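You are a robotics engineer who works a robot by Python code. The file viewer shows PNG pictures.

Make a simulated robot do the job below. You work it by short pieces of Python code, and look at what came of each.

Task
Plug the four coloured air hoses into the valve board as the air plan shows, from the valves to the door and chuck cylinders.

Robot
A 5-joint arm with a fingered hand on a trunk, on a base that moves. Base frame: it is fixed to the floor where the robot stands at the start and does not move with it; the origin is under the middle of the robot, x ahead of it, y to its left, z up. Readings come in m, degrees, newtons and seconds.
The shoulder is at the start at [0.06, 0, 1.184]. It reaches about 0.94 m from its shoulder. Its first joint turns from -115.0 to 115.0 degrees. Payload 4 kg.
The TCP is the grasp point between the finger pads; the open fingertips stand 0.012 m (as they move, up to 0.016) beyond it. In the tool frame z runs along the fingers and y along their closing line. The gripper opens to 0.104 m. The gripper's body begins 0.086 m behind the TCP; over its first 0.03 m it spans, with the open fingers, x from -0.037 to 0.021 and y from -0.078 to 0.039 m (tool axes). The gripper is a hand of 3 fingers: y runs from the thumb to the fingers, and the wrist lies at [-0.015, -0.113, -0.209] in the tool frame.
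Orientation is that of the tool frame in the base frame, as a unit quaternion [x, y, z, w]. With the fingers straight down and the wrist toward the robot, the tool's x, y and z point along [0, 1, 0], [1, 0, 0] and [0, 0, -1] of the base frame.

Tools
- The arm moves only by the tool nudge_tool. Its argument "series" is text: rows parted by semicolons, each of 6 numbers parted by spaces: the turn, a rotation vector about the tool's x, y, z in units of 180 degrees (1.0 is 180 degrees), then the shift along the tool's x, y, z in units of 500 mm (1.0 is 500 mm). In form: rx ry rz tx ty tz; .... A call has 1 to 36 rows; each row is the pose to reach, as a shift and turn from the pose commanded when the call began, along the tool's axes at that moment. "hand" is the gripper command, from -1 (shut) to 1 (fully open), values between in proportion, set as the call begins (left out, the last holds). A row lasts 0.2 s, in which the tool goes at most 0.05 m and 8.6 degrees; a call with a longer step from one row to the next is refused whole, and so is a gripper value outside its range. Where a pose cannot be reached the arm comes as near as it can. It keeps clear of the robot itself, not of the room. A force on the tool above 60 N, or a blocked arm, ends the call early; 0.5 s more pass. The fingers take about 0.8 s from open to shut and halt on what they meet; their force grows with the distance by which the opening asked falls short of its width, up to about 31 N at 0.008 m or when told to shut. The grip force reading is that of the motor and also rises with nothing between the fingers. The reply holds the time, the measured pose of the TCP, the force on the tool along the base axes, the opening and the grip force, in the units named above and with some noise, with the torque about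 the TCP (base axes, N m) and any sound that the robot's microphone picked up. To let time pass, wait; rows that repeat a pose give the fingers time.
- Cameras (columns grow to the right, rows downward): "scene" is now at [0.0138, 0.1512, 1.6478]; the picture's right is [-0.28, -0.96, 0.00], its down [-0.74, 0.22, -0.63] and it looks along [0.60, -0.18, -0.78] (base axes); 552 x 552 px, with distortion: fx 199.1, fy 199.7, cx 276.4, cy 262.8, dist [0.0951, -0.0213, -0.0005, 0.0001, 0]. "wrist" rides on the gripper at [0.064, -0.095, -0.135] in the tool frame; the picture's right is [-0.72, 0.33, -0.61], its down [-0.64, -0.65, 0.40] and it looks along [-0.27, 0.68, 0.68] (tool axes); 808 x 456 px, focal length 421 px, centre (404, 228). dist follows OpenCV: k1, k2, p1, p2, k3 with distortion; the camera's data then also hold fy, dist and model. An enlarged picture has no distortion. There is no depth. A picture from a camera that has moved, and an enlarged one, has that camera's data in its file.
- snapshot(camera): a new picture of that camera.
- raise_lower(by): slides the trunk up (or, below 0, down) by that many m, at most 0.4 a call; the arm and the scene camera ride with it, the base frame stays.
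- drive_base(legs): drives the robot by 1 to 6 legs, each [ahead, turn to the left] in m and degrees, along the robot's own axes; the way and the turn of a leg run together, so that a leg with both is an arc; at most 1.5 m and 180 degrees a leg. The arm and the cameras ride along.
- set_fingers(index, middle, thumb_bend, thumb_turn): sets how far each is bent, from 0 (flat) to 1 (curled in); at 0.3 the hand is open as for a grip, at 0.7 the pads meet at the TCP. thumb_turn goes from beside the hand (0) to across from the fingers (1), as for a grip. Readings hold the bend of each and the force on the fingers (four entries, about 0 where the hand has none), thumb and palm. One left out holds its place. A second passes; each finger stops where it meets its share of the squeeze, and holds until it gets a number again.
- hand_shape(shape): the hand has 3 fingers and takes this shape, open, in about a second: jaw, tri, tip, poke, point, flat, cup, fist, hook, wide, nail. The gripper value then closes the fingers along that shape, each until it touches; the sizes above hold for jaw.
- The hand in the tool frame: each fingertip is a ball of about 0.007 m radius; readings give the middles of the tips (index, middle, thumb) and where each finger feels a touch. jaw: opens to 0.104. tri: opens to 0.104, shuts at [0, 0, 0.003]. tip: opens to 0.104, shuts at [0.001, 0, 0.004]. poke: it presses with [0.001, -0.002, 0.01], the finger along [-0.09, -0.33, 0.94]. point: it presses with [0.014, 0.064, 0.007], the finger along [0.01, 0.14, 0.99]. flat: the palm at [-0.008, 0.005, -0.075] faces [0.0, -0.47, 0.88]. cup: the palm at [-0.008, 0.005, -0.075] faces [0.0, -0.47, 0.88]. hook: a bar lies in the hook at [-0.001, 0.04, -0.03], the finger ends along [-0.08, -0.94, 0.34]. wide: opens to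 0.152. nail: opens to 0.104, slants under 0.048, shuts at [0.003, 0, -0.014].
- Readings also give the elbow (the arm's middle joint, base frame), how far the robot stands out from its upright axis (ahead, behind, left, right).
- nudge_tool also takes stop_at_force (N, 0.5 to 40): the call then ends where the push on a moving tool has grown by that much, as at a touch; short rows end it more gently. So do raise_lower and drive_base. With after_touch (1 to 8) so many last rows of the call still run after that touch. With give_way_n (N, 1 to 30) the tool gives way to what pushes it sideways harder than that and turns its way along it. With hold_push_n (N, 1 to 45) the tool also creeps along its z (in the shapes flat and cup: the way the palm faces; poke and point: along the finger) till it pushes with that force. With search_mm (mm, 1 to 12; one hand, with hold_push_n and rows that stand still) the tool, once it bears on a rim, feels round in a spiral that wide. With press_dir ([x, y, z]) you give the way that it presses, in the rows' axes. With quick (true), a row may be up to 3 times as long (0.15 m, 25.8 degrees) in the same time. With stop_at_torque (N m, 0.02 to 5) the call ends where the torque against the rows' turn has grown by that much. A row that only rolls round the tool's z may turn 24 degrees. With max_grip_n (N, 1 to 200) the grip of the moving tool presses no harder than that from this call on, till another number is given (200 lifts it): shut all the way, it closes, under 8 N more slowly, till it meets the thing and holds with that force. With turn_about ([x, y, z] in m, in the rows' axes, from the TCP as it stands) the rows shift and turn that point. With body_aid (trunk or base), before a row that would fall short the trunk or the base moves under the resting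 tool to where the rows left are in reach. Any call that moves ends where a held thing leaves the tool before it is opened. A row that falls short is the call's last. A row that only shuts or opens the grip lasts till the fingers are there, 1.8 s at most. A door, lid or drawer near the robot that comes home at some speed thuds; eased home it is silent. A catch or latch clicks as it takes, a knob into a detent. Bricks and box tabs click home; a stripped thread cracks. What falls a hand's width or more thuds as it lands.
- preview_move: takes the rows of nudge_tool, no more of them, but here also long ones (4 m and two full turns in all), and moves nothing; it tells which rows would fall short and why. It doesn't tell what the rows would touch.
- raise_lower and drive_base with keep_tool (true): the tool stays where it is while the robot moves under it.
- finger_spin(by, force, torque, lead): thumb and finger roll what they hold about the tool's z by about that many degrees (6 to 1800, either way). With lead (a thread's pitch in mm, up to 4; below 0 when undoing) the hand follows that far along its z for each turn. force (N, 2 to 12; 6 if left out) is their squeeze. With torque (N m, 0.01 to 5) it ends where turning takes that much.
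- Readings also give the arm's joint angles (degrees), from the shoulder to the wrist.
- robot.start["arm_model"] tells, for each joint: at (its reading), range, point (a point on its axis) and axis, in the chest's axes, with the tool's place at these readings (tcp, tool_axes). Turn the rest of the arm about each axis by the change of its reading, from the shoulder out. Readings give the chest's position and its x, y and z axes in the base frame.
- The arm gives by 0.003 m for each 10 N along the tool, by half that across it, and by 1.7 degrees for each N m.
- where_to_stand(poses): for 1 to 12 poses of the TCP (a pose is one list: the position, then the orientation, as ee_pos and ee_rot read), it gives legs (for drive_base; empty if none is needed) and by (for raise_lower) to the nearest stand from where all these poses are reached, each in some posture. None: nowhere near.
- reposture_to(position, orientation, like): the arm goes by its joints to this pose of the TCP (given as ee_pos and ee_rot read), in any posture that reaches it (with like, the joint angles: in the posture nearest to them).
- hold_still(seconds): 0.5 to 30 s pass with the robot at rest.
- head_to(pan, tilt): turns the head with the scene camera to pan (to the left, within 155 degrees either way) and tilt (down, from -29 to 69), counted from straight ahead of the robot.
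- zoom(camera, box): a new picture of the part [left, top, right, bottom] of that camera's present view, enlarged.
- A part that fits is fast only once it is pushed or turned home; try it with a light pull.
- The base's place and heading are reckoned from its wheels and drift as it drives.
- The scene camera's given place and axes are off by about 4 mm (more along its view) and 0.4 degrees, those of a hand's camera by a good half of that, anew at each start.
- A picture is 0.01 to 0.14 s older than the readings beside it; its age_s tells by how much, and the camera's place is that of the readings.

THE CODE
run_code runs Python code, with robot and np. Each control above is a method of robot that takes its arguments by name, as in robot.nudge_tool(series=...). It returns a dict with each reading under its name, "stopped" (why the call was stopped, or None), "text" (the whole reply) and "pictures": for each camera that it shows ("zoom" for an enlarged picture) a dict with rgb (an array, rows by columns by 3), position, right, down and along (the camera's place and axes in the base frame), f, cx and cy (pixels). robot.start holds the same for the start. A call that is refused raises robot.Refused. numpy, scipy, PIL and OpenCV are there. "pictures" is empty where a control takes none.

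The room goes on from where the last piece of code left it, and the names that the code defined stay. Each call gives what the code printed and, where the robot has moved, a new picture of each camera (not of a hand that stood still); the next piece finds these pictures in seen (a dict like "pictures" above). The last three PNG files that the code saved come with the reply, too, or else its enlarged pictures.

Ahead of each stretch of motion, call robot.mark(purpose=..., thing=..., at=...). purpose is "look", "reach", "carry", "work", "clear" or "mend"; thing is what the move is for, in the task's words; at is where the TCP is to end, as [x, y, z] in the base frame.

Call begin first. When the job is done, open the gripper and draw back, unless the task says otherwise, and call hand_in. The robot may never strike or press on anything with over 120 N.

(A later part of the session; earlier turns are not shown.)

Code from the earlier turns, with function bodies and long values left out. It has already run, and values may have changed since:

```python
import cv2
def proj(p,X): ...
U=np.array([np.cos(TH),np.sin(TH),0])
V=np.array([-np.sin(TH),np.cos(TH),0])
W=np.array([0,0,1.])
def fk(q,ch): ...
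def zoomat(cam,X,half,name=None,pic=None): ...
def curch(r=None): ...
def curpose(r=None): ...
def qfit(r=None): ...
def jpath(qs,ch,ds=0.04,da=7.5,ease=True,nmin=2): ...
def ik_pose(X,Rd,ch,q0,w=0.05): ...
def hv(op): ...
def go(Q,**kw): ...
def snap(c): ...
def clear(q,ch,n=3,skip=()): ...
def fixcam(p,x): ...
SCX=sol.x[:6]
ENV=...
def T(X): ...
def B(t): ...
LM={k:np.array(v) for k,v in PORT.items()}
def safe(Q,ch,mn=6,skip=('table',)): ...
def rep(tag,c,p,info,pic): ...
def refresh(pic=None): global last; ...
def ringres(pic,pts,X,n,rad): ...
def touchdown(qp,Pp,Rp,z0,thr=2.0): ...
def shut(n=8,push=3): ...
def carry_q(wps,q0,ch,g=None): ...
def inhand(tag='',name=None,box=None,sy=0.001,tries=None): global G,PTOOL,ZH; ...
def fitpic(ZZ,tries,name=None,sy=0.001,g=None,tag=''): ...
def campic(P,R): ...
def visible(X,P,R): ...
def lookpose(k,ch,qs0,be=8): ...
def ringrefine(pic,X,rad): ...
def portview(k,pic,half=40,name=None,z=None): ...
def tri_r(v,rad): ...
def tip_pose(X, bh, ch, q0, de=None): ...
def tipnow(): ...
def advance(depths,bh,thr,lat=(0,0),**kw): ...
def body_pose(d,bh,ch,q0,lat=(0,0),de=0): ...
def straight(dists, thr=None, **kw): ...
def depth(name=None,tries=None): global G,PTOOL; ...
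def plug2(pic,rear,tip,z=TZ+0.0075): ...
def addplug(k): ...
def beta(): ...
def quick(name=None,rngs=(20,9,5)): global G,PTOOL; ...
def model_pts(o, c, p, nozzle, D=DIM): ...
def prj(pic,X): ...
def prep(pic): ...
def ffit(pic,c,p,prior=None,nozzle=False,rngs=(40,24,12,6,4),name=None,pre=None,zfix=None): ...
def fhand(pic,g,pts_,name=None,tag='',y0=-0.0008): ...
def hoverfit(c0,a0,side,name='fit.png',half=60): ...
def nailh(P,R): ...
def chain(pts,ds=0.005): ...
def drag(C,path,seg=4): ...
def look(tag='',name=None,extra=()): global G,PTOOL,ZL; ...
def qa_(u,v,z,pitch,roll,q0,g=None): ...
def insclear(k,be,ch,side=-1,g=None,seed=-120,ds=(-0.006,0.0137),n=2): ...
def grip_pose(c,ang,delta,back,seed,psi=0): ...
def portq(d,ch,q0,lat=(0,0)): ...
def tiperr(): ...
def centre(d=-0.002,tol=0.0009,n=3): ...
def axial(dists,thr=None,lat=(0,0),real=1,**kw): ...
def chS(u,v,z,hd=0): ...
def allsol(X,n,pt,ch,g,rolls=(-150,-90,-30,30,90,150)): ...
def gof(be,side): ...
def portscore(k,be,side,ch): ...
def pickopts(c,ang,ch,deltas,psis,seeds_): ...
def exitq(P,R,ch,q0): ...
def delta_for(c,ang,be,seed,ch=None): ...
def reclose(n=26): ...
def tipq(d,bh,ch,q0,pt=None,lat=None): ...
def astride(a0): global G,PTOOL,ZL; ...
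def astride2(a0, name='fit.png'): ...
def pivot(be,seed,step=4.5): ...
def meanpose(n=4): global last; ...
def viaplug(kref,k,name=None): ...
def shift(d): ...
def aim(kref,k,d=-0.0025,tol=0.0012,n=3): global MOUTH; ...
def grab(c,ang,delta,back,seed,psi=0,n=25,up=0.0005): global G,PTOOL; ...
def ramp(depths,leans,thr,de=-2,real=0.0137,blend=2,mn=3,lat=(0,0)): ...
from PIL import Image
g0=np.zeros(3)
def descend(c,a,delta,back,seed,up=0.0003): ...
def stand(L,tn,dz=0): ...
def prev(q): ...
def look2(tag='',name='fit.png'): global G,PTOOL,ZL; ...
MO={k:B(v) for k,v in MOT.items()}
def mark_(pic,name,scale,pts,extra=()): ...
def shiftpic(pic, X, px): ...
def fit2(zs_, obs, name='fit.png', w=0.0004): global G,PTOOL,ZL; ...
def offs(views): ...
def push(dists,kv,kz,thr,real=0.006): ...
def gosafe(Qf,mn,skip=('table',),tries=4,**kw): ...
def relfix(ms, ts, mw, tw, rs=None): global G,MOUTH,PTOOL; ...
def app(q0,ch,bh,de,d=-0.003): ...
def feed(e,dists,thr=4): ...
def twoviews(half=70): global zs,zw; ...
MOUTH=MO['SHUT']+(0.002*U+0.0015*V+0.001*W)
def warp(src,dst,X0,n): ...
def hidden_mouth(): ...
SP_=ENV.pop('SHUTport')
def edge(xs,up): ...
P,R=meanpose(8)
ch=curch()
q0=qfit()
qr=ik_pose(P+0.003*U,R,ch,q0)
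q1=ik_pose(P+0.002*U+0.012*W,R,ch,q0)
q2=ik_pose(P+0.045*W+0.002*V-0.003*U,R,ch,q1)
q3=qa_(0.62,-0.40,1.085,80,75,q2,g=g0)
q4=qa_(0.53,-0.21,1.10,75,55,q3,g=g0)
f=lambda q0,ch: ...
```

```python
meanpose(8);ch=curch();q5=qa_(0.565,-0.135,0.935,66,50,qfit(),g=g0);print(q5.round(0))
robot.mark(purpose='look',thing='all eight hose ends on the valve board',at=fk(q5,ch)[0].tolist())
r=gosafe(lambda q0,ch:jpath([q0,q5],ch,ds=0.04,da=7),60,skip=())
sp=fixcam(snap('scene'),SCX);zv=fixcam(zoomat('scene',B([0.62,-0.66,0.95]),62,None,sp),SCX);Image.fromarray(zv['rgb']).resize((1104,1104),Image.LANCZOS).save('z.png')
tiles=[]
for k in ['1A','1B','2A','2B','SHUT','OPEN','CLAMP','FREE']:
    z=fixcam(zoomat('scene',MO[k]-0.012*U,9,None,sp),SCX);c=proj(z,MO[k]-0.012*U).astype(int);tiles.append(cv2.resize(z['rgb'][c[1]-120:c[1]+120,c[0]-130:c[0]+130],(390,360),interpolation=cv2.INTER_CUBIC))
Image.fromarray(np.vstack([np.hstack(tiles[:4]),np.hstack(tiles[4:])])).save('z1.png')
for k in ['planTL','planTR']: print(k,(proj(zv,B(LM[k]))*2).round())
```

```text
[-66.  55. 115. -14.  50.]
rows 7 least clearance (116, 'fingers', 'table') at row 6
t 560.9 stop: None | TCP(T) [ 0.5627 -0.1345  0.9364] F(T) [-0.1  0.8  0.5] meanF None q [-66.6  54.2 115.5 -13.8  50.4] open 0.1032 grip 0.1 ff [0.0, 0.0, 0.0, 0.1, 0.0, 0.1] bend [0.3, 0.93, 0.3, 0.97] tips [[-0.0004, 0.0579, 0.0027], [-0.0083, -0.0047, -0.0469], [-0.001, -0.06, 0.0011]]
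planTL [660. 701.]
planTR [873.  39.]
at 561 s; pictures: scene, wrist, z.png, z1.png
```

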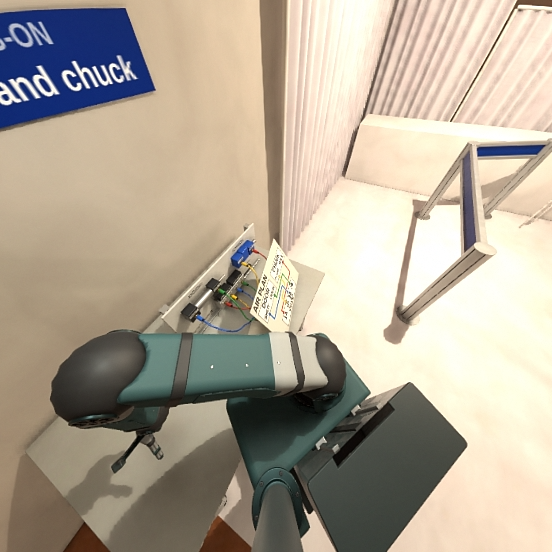

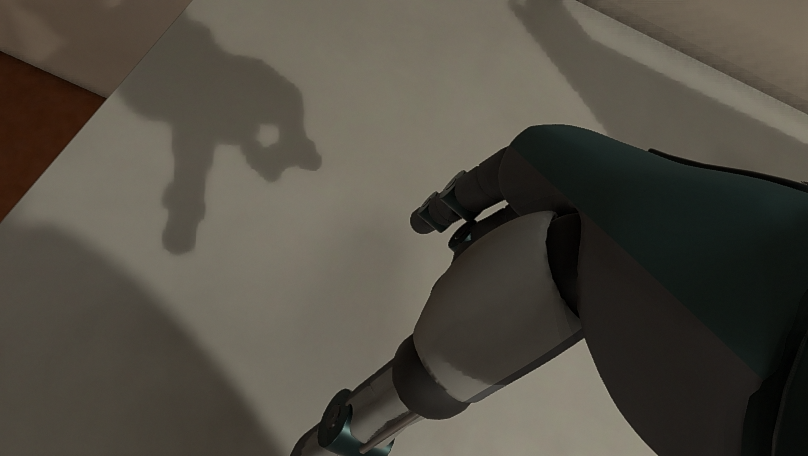

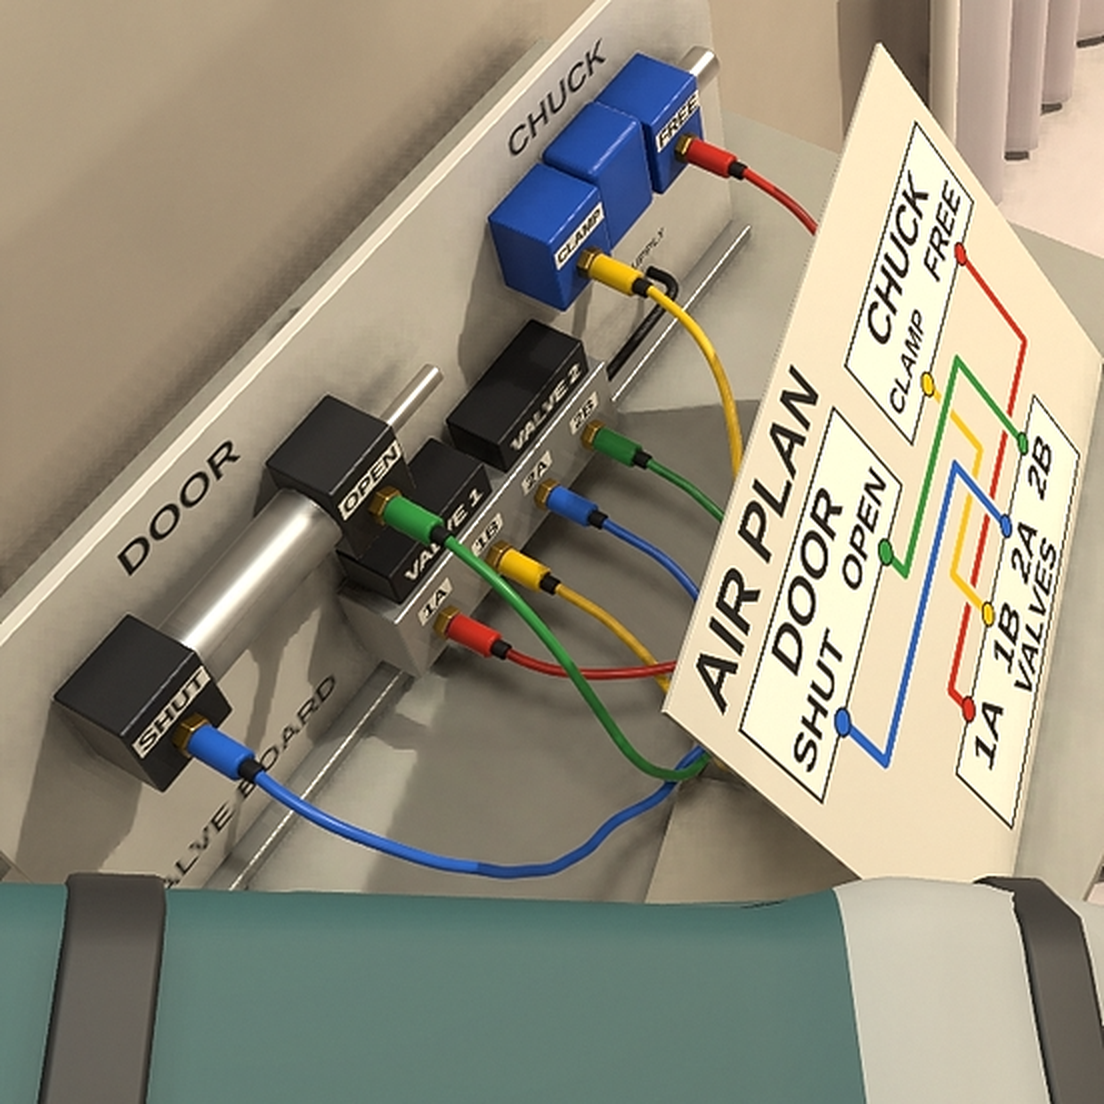

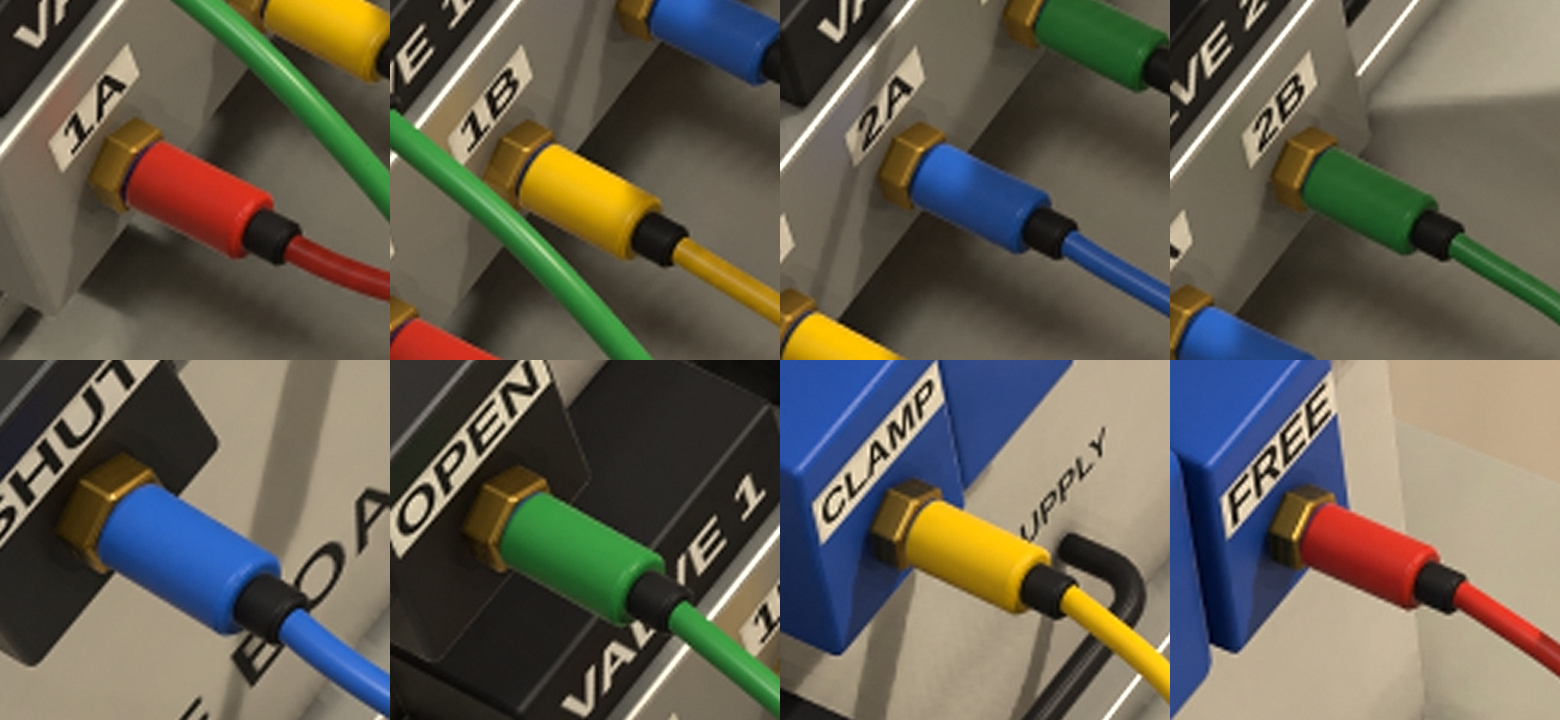

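Request:
hand_in()

```text
Handed in.
```

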